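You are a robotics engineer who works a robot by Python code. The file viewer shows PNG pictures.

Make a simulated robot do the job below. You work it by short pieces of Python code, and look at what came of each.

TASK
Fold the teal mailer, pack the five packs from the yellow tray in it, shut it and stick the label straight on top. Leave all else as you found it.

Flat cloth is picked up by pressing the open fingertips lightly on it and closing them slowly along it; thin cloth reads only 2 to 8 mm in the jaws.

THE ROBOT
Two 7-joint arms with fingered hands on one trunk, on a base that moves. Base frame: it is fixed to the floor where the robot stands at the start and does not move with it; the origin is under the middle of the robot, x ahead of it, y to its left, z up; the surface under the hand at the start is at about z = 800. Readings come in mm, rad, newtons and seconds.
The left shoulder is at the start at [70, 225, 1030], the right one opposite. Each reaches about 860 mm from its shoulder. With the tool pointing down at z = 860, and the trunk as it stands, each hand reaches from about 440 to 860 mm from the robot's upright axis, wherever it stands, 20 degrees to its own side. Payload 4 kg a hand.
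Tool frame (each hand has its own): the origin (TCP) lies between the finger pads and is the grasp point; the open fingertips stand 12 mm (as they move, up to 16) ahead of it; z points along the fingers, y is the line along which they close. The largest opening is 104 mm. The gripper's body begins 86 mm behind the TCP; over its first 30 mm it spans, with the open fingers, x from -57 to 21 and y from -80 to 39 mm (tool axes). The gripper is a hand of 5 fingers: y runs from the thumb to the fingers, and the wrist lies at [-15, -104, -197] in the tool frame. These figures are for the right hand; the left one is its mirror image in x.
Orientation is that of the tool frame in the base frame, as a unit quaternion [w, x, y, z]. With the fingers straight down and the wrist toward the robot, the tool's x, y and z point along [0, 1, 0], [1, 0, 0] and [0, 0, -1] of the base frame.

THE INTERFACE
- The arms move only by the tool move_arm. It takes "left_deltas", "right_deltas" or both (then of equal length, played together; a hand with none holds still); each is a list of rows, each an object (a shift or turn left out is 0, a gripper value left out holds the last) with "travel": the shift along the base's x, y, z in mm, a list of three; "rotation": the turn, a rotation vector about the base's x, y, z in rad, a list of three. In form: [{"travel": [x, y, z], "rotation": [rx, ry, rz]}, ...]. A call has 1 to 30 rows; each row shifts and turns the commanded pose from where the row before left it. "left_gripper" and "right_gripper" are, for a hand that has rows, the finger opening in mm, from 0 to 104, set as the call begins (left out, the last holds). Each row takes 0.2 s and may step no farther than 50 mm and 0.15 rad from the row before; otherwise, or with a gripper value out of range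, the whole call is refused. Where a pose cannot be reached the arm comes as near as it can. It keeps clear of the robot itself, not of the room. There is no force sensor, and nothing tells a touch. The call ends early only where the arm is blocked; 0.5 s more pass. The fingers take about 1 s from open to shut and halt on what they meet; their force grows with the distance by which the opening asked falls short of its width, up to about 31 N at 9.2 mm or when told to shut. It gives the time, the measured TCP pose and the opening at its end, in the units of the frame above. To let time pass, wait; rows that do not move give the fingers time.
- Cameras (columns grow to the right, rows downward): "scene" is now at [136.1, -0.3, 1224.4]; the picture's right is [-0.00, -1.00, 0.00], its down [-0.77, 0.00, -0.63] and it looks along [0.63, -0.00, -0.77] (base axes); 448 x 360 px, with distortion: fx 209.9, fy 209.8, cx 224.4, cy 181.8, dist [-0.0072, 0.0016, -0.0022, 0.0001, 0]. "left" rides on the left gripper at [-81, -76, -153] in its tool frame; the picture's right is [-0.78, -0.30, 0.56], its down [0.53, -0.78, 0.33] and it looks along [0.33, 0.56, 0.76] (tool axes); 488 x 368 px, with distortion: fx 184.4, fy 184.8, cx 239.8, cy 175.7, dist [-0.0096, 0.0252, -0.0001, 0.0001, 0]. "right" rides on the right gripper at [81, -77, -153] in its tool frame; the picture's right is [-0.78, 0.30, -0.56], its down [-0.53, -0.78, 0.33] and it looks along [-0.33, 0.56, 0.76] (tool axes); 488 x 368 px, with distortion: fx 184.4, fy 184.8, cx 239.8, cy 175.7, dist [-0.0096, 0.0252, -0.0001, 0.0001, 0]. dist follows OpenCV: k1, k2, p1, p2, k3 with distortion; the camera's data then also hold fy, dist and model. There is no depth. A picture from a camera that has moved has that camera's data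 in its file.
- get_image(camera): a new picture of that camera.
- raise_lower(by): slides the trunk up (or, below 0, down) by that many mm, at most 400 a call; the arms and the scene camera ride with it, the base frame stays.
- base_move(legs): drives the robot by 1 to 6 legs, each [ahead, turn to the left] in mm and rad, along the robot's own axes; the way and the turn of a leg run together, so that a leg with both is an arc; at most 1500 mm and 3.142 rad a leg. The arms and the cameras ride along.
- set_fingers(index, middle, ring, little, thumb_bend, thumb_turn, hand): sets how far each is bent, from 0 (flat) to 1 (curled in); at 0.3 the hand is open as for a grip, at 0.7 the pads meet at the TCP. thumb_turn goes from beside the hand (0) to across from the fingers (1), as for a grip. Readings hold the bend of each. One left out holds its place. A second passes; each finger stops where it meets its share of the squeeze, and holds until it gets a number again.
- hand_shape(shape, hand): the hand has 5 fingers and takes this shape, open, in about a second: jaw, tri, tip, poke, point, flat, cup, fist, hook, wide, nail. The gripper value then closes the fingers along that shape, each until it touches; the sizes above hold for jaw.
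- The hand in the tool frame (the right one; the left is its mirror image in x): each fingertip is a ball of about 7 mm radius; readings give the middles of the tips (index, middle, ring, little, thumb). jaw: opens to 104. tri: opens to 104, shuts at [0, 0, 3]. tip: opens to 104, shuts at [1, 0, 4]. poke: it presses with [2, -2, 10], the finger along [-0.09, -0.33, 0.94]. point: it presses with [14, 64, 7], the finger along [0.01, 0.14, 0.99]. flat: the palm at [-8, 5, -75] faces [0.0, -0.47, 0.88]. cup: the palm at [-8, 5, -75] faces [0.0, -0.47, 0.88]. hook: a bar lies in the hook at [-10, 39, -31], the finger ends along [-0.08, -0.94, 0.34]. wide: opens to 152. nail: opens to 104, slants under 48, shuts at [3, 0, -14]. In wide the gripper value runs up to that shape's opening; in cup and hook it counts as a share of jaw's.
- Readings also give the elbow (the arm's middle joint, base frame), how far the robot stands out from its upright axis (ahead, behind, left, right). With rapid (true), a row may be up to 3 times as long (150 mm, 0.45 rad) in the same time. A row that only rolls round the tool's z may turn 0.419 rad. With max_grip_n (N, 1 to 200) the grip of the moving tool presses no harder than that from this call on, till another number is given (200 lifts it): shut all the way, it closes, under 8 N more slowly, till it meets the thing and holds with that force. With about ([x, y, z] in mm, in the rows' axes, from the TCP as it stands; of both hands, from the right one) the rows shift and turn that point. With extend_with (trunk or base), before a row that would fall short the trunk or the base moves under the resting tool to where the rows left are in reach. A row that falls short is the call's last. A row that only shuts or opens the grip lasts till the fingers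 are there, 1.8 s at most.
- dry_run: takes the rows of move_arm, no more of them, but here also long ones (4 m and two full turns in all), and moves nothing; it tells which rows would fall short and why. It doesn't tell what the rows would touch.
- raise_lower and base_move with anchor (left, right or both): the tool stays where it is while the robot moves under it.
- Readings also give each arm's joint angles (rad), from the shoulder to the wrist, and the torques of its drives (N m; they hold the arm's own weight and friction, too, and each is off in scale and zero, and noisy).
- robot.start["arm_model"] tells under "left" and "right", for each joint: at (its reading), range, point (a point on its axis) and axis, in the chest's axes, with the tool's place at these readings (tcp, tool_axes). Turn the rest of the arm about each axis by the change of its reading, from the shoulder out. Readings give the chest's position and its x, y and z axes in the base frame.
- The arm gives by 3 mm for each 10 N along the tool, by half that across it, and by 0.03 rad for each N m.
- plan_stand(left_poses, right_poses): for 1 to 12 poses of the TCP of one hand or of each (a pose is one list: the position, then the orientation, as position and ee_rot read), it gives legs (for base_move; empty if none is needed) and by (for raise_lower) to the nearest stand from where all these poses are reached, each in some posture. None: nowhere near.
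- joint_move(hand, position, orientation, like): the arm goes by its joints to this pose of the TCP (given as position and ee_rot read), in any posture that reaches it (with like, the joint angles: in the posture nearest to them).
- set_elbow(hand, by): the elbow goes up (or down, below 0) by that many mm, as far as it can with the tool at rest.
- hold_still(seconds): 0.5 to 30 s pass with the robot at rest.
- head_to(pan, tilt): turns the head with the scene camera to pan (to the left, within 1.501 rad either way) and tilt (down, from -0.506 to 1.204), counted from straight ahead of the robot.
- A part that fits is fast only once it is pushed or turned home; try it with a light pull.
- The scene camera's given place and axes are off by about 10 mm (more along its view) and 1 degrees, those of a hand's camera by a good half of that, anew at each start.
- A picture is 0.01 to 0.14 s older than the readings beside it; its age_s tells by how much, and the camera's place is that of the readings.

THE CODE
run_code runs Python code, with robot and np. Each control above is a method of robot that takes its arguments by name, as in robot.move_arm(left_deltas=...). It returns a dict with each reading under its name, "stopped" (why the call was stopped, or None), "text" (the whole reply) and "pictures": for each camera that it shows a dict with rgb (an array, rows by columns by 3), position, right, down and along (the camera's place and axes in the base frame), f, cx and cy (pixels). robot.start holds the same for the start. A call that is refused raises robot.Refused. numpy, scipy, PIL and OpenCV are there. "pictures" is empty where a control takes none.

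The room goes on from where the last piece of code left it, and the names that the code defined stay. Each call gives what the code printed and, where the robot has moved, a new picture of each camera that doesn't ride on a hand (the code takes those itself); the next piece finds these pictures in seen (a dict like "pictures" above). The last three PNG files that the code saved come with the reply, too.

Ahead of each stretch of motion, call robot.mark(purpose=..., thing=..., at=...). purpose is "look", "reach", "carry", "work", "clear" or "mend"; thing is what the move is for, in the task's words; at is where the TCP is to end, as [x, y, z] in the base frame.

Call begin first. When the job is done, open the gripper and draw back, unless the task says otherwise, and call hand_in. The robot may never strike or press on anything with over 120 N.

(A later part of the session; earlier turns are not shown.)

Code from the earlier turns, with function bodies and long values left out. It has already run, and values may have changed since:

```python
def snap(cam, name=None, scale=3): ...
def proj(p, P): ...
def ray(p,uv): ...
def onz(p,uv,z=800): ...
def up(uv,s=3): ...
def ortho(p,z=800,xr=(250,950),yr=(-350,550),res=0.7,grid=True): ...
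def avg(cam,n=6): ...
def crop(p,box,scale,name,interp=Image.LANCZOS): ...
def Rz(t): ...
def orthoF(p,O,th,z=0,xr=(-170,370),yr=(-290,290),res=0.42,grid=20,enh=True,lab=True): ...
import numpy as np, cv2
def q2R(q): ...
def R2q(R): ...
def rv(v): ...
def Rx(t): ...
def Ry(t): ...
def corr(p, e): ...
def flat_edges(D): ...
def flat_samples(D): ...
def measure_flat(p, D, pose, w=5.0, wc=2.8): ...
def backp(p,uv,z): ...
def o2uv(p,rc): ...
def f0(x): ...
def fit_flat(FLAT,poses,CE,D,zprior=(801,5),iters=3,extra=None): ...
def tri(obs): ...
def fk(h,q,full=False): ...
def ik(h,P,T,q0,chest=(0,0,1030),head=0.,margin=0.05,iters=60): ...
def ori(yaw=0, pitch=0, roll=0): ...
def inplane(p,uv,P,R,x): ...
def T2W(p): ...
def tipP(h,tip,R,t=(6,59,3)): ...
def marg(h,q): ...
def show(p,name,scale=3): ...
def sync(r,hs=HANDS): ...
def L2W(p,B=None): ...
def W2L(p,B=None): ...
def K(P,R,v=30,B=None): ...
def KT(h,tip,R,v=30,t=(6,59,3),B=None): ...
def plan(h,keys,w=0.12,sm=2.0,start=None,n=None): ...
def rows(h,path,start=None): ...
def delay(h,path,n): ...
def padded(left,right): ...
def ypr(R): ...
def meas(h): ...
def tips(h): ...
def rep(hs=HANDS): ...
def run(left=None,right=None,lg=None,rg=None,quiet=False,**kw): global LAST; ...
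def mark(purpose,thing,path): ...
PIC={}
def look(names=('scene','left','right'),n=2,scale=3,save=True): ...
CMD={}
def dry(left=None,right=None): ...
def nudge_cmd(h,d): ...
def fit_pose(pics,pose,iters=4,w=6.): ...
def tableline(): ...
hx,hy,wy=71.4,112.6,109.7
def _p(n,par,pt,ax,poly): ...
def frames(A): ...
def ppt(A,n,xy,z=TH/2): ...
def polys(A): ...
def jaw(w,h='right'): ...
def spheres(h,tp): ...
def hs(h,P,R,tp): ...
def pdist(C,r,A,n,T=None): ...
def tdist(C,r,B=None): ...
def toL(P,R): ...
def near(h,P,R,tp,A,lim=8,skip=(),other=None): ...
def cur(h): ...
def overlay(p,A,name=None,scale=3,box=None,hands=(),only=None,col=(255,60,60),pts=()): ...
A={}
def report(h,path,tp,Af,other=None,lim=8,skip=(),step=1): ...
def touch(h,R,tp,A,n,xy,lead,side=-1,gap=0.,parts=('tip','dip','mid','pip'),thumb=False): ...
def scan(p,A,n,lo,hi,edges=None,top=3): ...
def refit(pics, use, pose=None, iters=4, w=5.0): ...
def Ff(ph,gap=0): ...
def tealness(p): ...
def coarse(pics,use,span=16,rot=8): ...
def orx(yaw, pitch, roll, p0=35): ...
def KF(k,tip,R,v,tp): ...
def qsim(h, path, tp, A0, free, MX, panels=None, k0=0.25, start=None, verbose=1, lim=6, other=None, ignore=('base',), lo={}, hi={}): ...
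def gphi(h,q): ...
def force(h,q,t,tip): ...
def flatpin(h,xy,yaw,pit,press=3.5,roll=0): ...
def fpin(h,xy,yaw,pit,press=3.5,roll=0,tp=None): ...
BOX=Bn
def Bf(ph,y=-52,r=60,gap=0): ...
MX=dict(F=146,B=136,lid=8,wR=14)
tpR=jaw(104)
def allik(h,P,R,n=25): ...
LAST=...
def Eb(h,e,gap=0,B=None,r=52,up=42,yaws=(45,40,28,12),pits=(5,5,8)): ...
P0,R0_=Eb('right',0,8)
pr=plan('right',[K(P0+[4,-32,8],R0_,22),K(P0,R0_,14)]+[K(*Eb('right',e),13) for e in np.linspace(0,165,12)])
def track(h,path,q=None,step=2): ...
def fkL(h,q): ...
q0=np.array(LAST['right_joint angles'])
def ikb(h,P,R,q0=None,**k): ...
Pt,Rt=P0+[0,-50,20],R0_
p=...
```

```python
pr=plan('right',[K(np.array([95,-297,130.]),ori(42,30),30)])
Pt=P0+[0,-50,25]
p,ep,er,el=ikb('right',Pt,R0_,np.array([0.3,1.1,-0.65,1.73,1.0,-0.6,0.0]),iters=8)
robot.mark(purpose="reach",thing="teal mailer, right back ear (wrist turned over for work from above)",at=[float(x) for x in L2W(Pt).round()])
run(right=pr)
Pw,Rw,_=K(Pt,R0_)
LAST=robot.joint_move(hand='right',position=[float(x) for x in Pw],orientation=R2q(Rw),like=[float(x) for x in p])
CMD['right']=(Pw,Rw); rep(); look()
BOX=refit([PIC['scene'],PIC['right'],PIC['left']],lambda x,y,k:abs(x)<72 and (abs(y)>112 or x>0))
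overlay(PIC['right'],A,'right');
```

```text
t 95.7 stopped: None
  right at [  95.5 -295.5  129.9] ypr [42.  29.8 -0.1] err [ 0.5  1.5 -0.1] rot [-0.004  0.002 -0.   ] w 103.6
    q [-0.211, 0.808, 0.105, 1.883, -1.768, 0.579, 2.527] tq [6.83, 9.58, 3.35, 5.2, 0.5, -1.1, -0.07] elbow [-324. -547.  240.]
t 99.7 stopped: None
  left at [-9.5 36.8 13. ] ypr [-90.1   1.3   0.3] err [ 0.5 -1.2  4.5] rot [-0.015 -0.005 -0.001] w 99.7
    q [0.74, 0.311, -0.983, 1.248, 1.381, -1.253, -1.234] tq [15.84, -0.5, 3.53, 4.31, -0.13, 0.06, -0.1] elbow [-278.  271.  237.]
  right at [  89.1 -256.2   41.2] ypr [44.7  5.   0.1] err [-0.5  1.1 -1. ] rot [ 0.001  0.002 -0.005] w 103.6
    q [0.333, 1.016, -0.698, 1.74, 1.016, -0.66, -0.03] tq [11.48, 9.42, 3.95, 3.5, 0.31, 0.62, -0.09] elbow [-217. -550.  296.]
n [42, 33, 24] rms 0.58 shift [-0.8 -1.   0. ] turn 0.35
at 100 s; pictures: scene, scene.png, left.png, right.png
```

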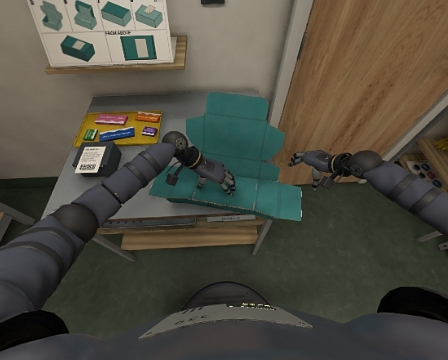

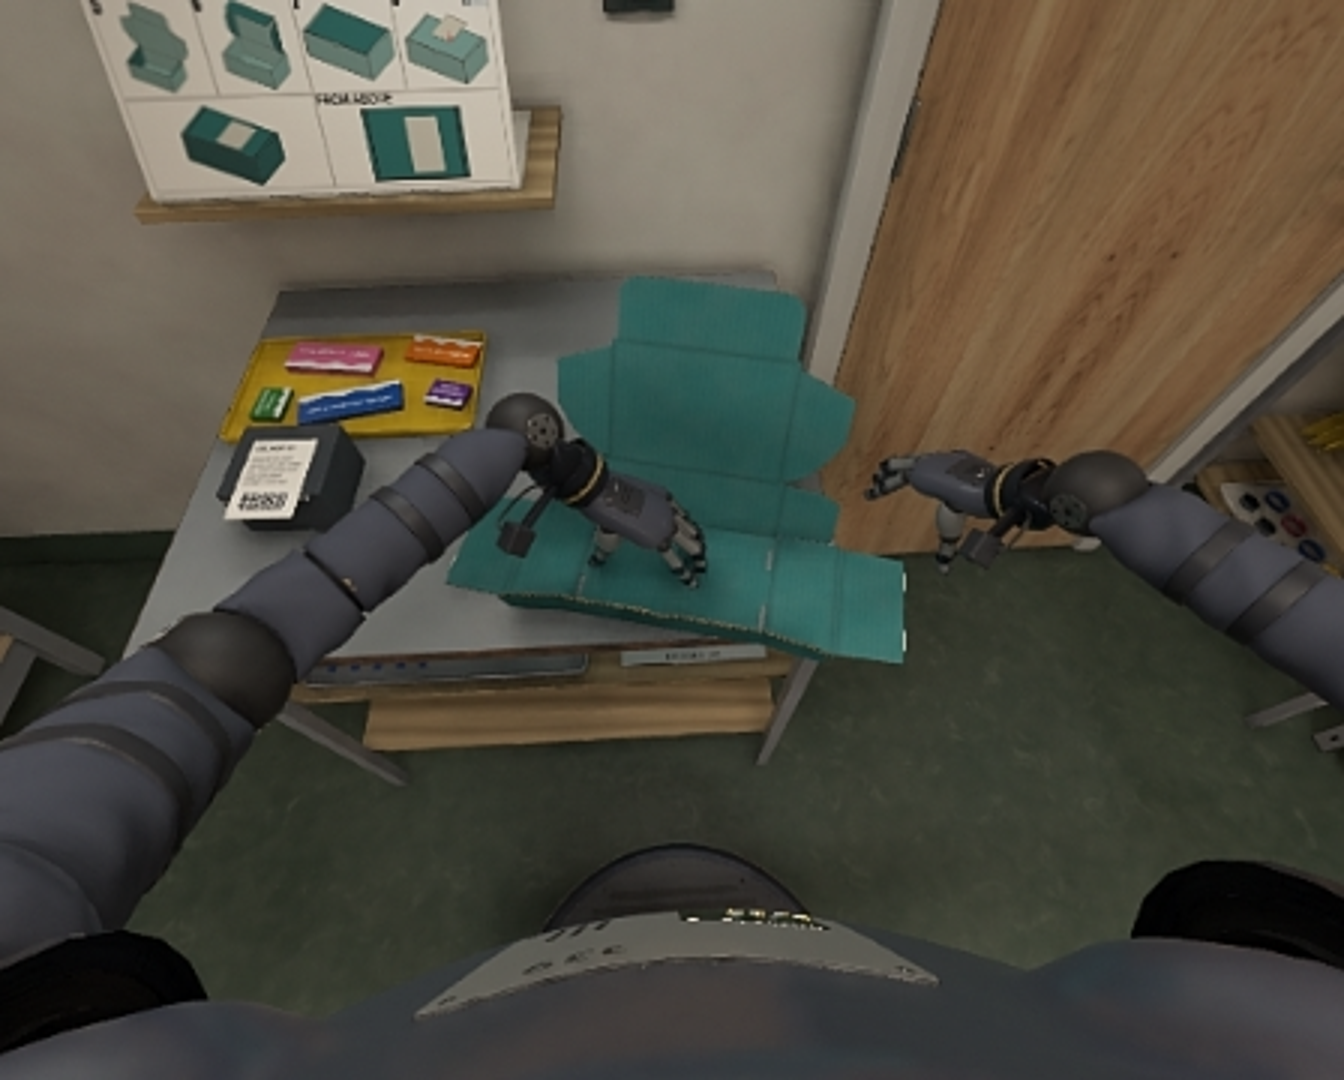

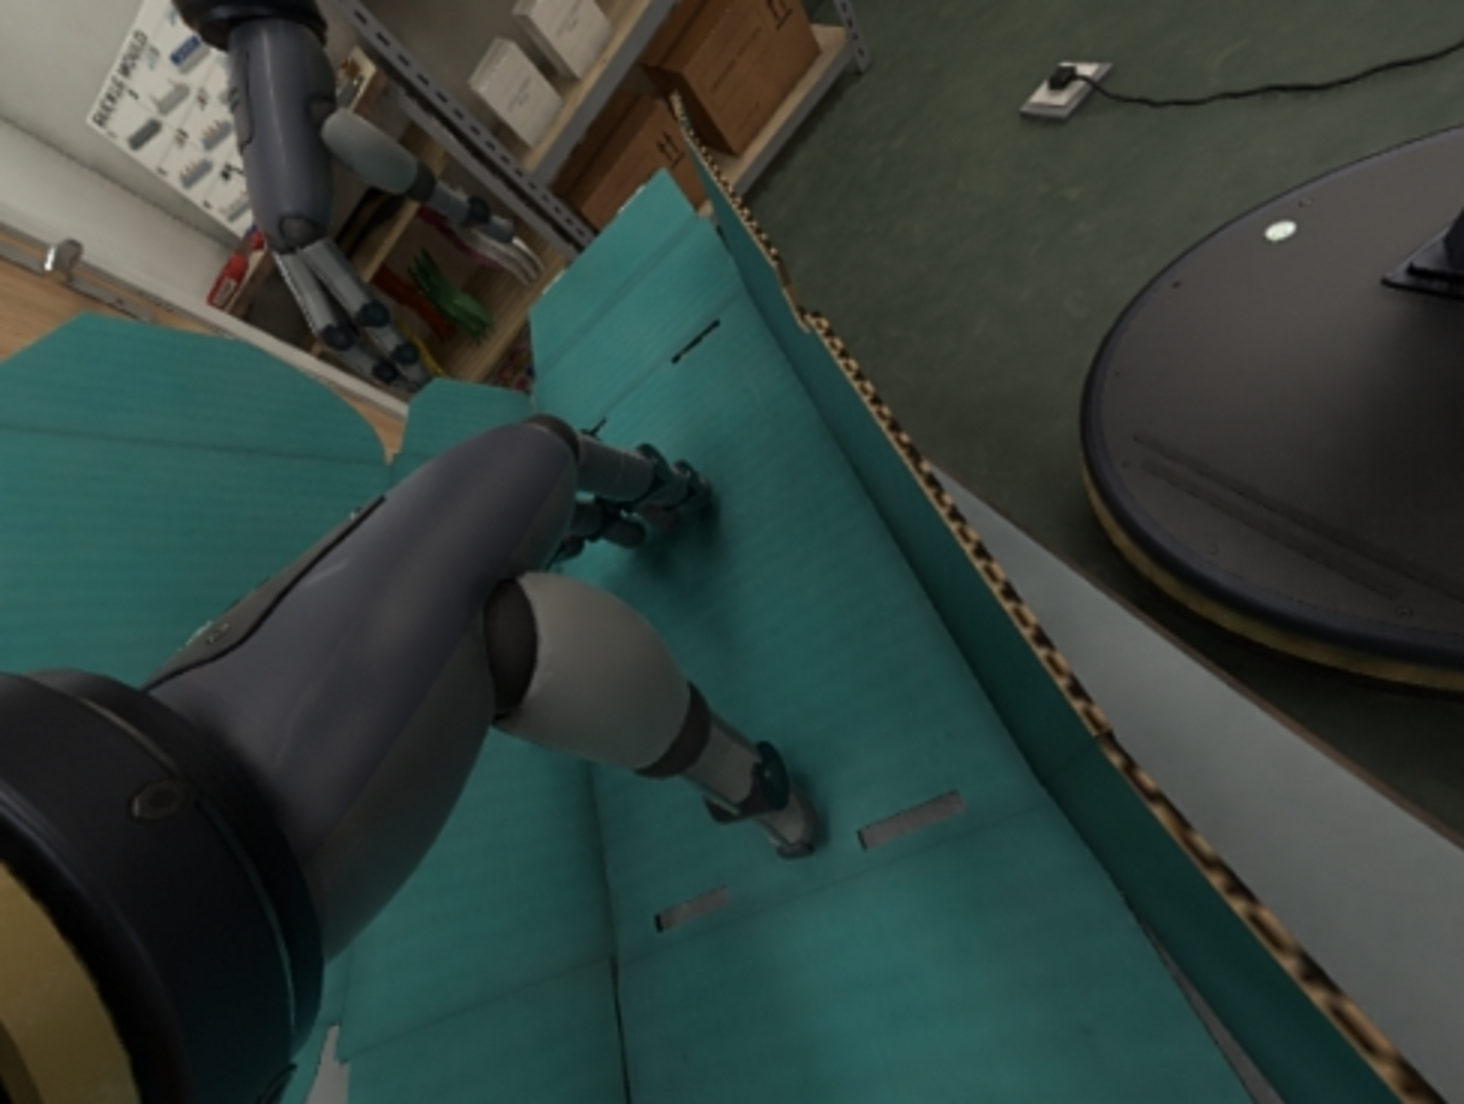

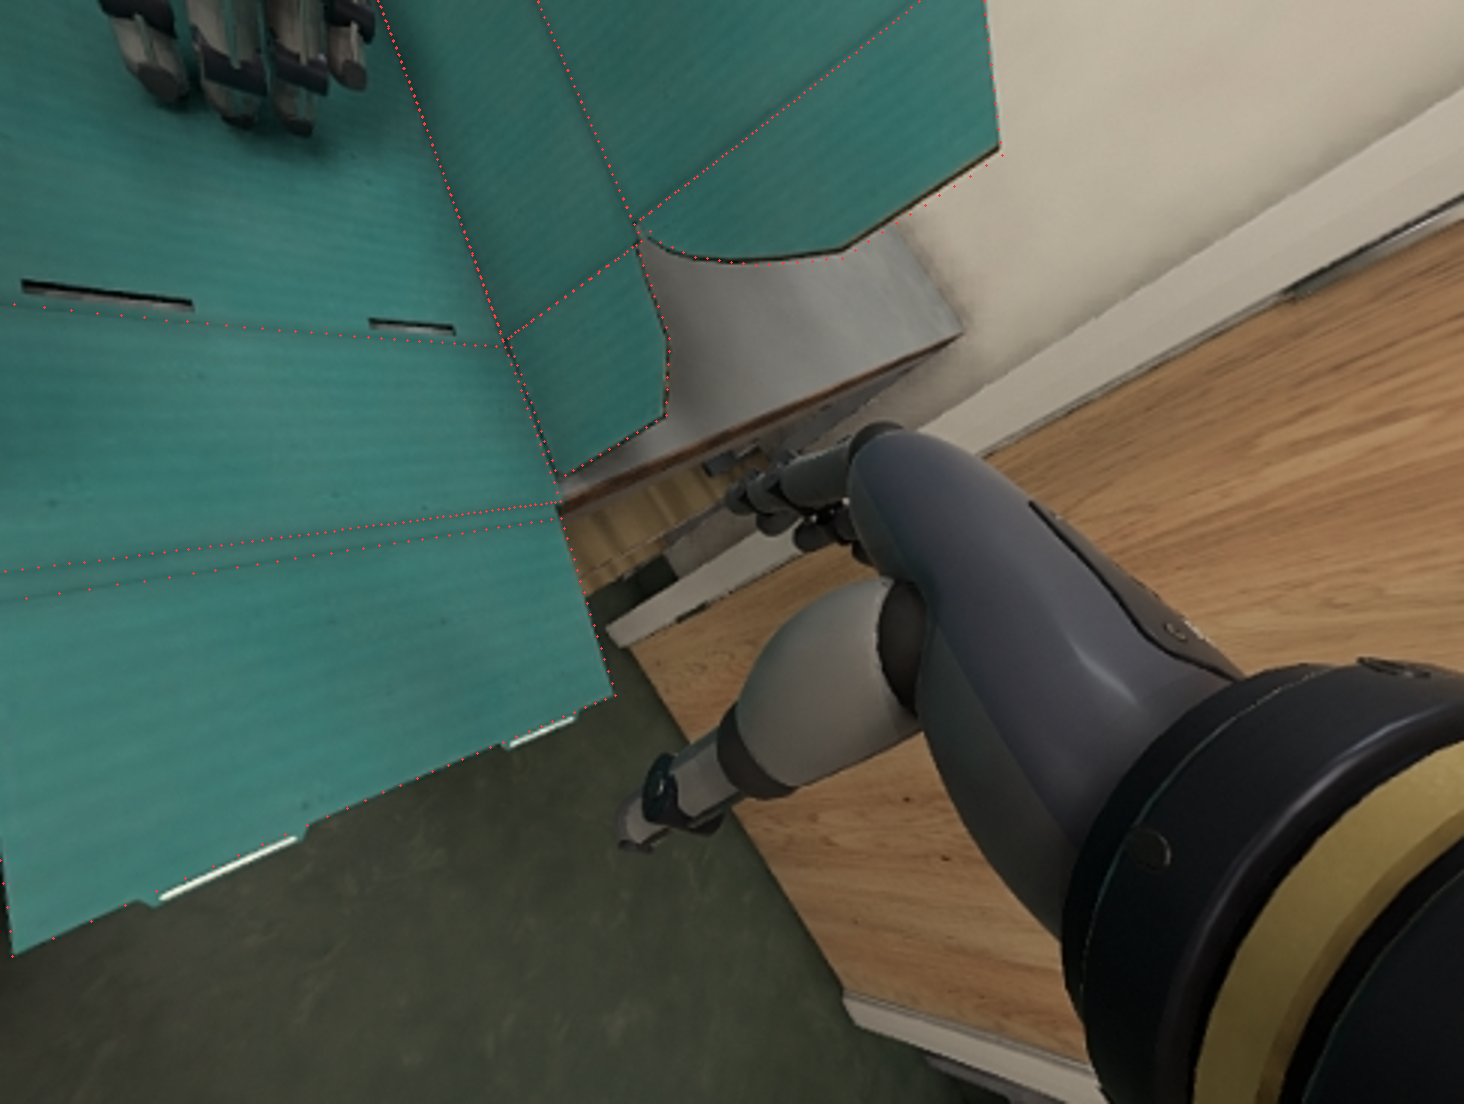

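```python
OL=cur('left')
def Eb(h,e,gap=0,B=None,r=52,yaws=(48,42,28,12),pits=(-3,3,8)):
    s=1 if h=='left' else -1; n='eB'+('L' if s>0 else 'R')
    R=ori(-s*np.interp(e,[0,60,110,170],yaws),np.interp(e,[0,60,170],pits))
    b=np.interp(e,[0,45,90,170],[62,65,62,50]) if B is None else B
    return touch(h,R,jaw(104,h),dict(A,B=b,**{n:e}),n,(hx+np.interp(e,[0,60,130],[50,42,36]),s*(wy+r)),0,gap=gap),R
P0,R0_=Eb('right',0,7)
pr=plan('right',[K(P0+[0,-14,2],R0_,20),K(P0,R0_,14)]+[K(*Eb('right',e),14) for e in np.linspace(0,168,12)])
MXs=dict(MX,B=136)
res,mx=qsim('right',pr,tpR,dict(A,B=62),['B','eBR'],MXs,panels=['B','eBR','lid','wR'],k0=0.14,other=OL,lim=9,ignore=())
dry(right=pr)
```

```text
0 [  88. -252.   42.] {'B': 63, 'eBR': 0} []
1 [  86. -238.   41.] {'B': 63, 'eBR': 0} []
2 [  84. -221.   40.] {'B': 63, 'eBR': 0} []
3 [  79. -212.   41.] {'B': 63, 'eBR': 0} ['eBR~mid0 3']
4 [  69. -210.   44.] {'B': 65, 'eBR': 6} ['eBR~mid0 0']
5 [  56. -210.   47.] {'B': 68, 'eBR': 15} ['eBR~mid0 0']
6 [  44. -208.   50.] {'B': 69, 'eBR': 25} ['eBR~dip0 0']
7 [  32. -203.   53.] {'B': 70, 'eBR': 38} ['eBR~dip0 -0']
8 [  21. -195.   55.] {'B': 71, 'eBR': 50} ['eBR~dip0 -0']
9 [  12. -185.   56.] {'B': 70, 'eBR': 63} ['eBR~dip0 -0']
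10 [   5. -174.   58.] {'B': 68, 'eBR': 76} ['eBR~dip0 -0']
11 [   1. -162.   59.] {'B': 64, 'eBR': 87} ['eBR~dip0 -0']
12 [  -2. -149.   59.] {'B': 61, 'eBR': 98} ['eBR~dip0 -0']
13 [  -2. -135.   58.] {'B': 58, 'eBR': 107} ['eBR~dip0 -0']
14 [  -0. -122.   56.] {'B': 55, 'eBR': 119} ['eBR~tip0 -0']
15 [   4. -110.   52.] {'B': 52, 'eBR': 130} ['eBR~tip0 -0']
16 [  9. -98.  48.] {'B': 49, 'eBR': 141} ['eBR~tip0 -0']
17 [ 16. -88.  43.] {'B': 47, 'eBR': 152} ['eBR~tip0 -0']
18 [ 21. -82.  38.] {'B': 45, 'eBR': 160} ['eBR~tip0 -0']
19 [ 24. -79.  36.] {'B': 44, 'eBR': 163} ['eBR~tip0 -0']
dry 20 rows: every row is in reach
at 100 s; pictures: scene
```

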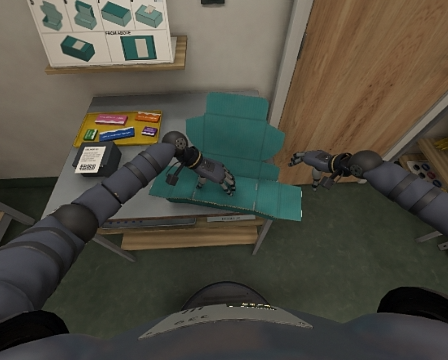

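```python
pr=plan('right',[K(P0+[0,-14,2],R0_,20),K(P0,R0_,14)]+[K(*Eb('right',e),14) for e in np.linspace(0,163,12)])
mark("work","teal mailer, right back ear",pr)
run(right=pr); look(n=1); Rh=PIC['right']; Lh=PIC['left']
a=dict(A,B=46,eBR=156); overlay(Rh,a,'right'); overlay(Lh,a,'left'); overlay(PIC['scene'],a,'scene',6,(130,70,370,260));
```

```text
t 103.9 stopped: None
  right at [ 22.2 -82.2  39.4] ypr [13.9  7.6  0.2] err [ 1.3 -0.   0.6] rot [0.003 0.002 0.001] w 101.7
    q [0.215, 0.398, -0.735, 1.934, -0.124, -1.269, 0.857] tq [10.74, 0.6, 2.26, 6.16, -0.33, 0.4, -0.02] elbow [-249. -393.  168.]
at 104 s; pictures: scene, right.png, left.png, scene.png
```

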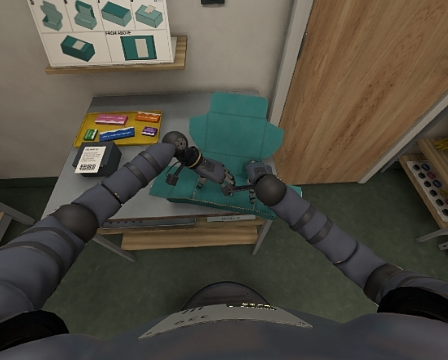

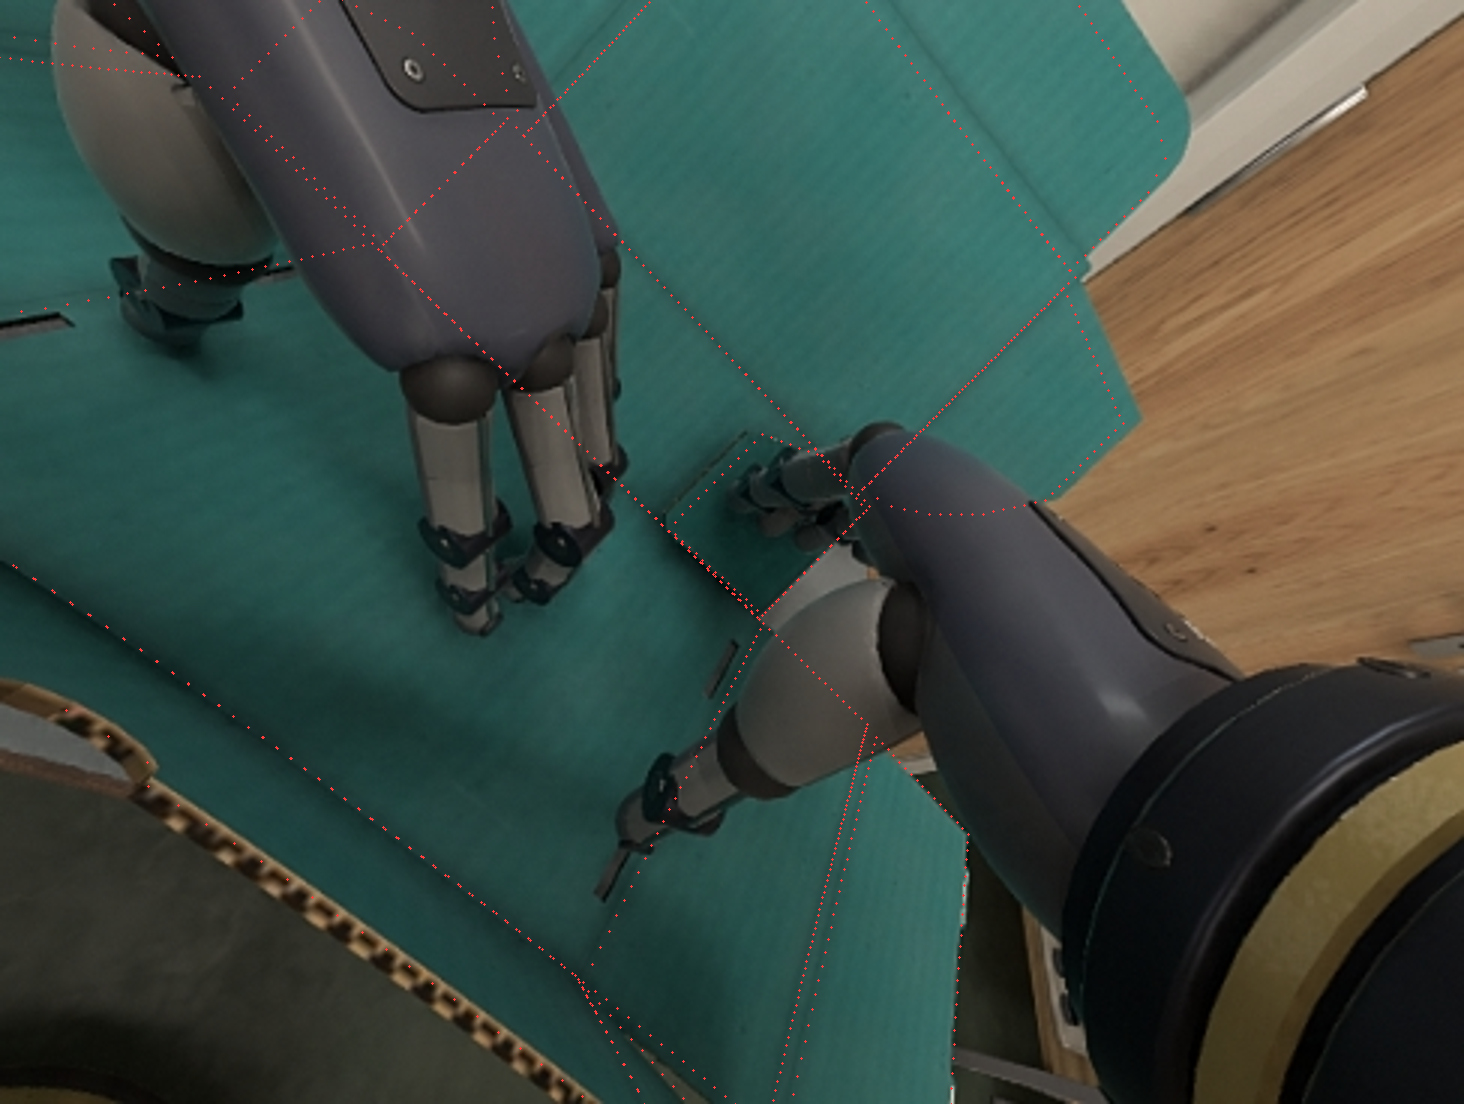

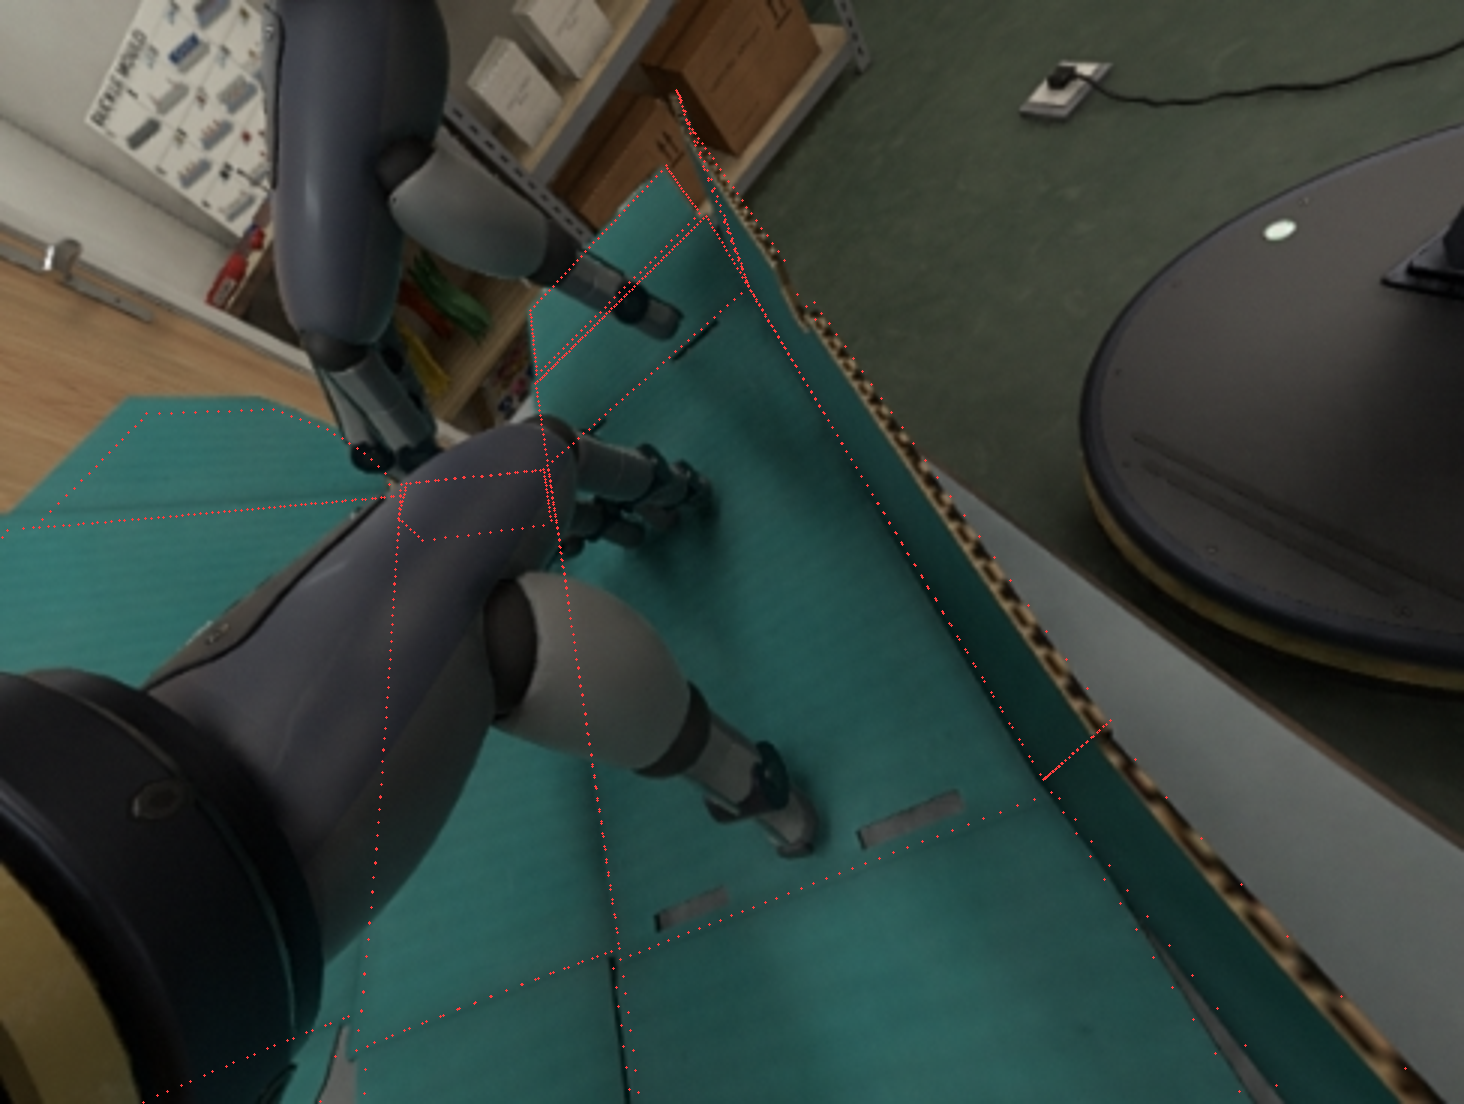

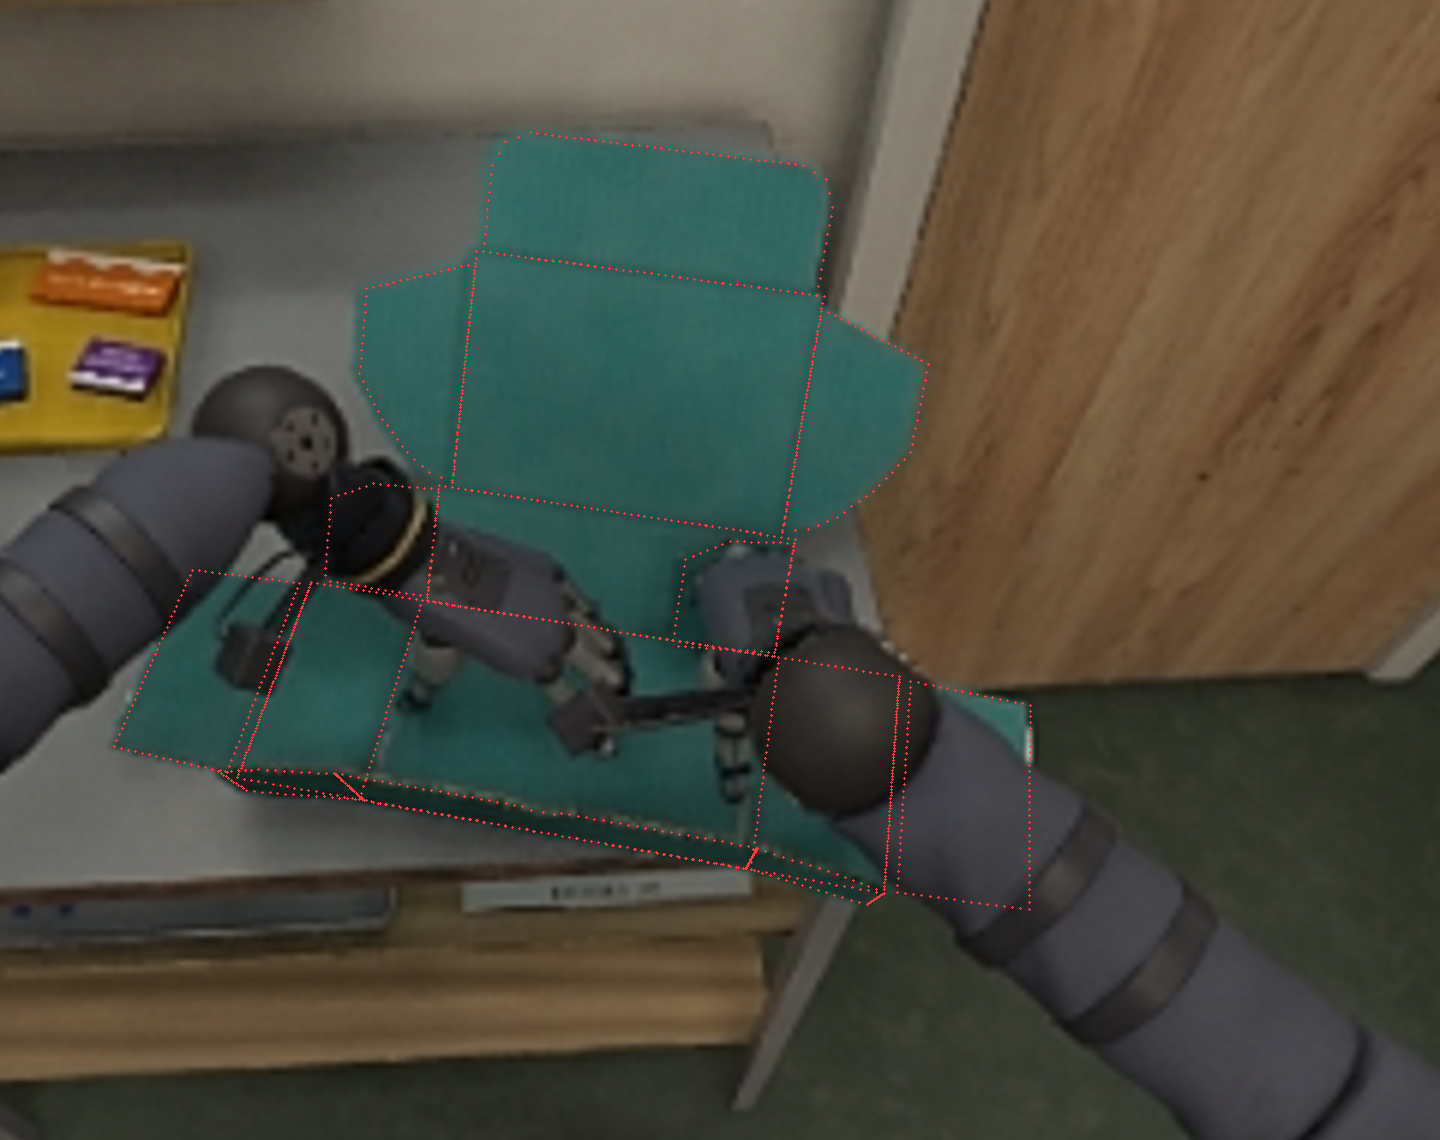

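```python
def Ef(h,e,gap=0,F=None,r=50,w=104,yaws=(50,48,38,22),pits=(25,18,2)):
    s=1 if h=='left' else -1; n='eF'+('L' if s>0 else 'R')
    R=ori(-s*np.interp(e,[0,60,110,170],yaws),np.interp(e,[0,60,170],pits))
    b=np.interp(e,[0,45,90,170],[75,80,75,66]) if F is None else F
    return touch(h,R,jaw(w,h),dict(A,F=b,**{n:e}),n,(-hx-42,s*(wy+r-np.interp(e,[0,60],[14,0]))),0,gap=gap),R
P0,R0_=Ef('right',0,9)
pr=plan('right',[K(*Eb('right',e),16) for e in (150,130,110,90,70)]+[K(Eb('right',60)[0]+[-15,-25,8],ori(44,6),22),KT('right',(-70,-203,62),ori(48,18),26),KT('right',(-135,-192,48),ori(50,24),22),K(P0,R0_,16)])
report('right',pr[7:],tpR,dict(A,eBR=80),OL,10)
if dry(right=pr):
    mark("reach","teal mailer, right front ear",pr)
    run(right=pr); look()
    a=dict(A,B=60,eBR=80); overlay(PIC['left'],a,'left'); overlay(PIC['scene'],a,'scene',6,(130,70,370,260));overlay(PIC['right'],a,'right');
```

```text
11 [-159. -206.   14.] ['eFR~tip2 5']
12 [-157. -195.   10.] ['eFR~dip2 1']
13 [-156. -191.    8.] ['eFR~tip3 1']
dry 21 rows: every row is in reach
t 108.8 stopped: None
  right at [-156.5 -191.5    7.5] ypr [50.2 25.  -0.1] err [-0.3 -0.4 -0.5] rot [-0.    -0.002  0.003] w 101.6
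    q [-0.688, 0.808, -0.346, 2.149, -0.134, -0.126, 0.499] tq [-1.97, 5.67, 1.15, 6.69, 0.2, 0.92, 0.04] elbow [-433. -562.  272.]
at 109 s; pictures: scene, left.png, scene.png, right.png
```

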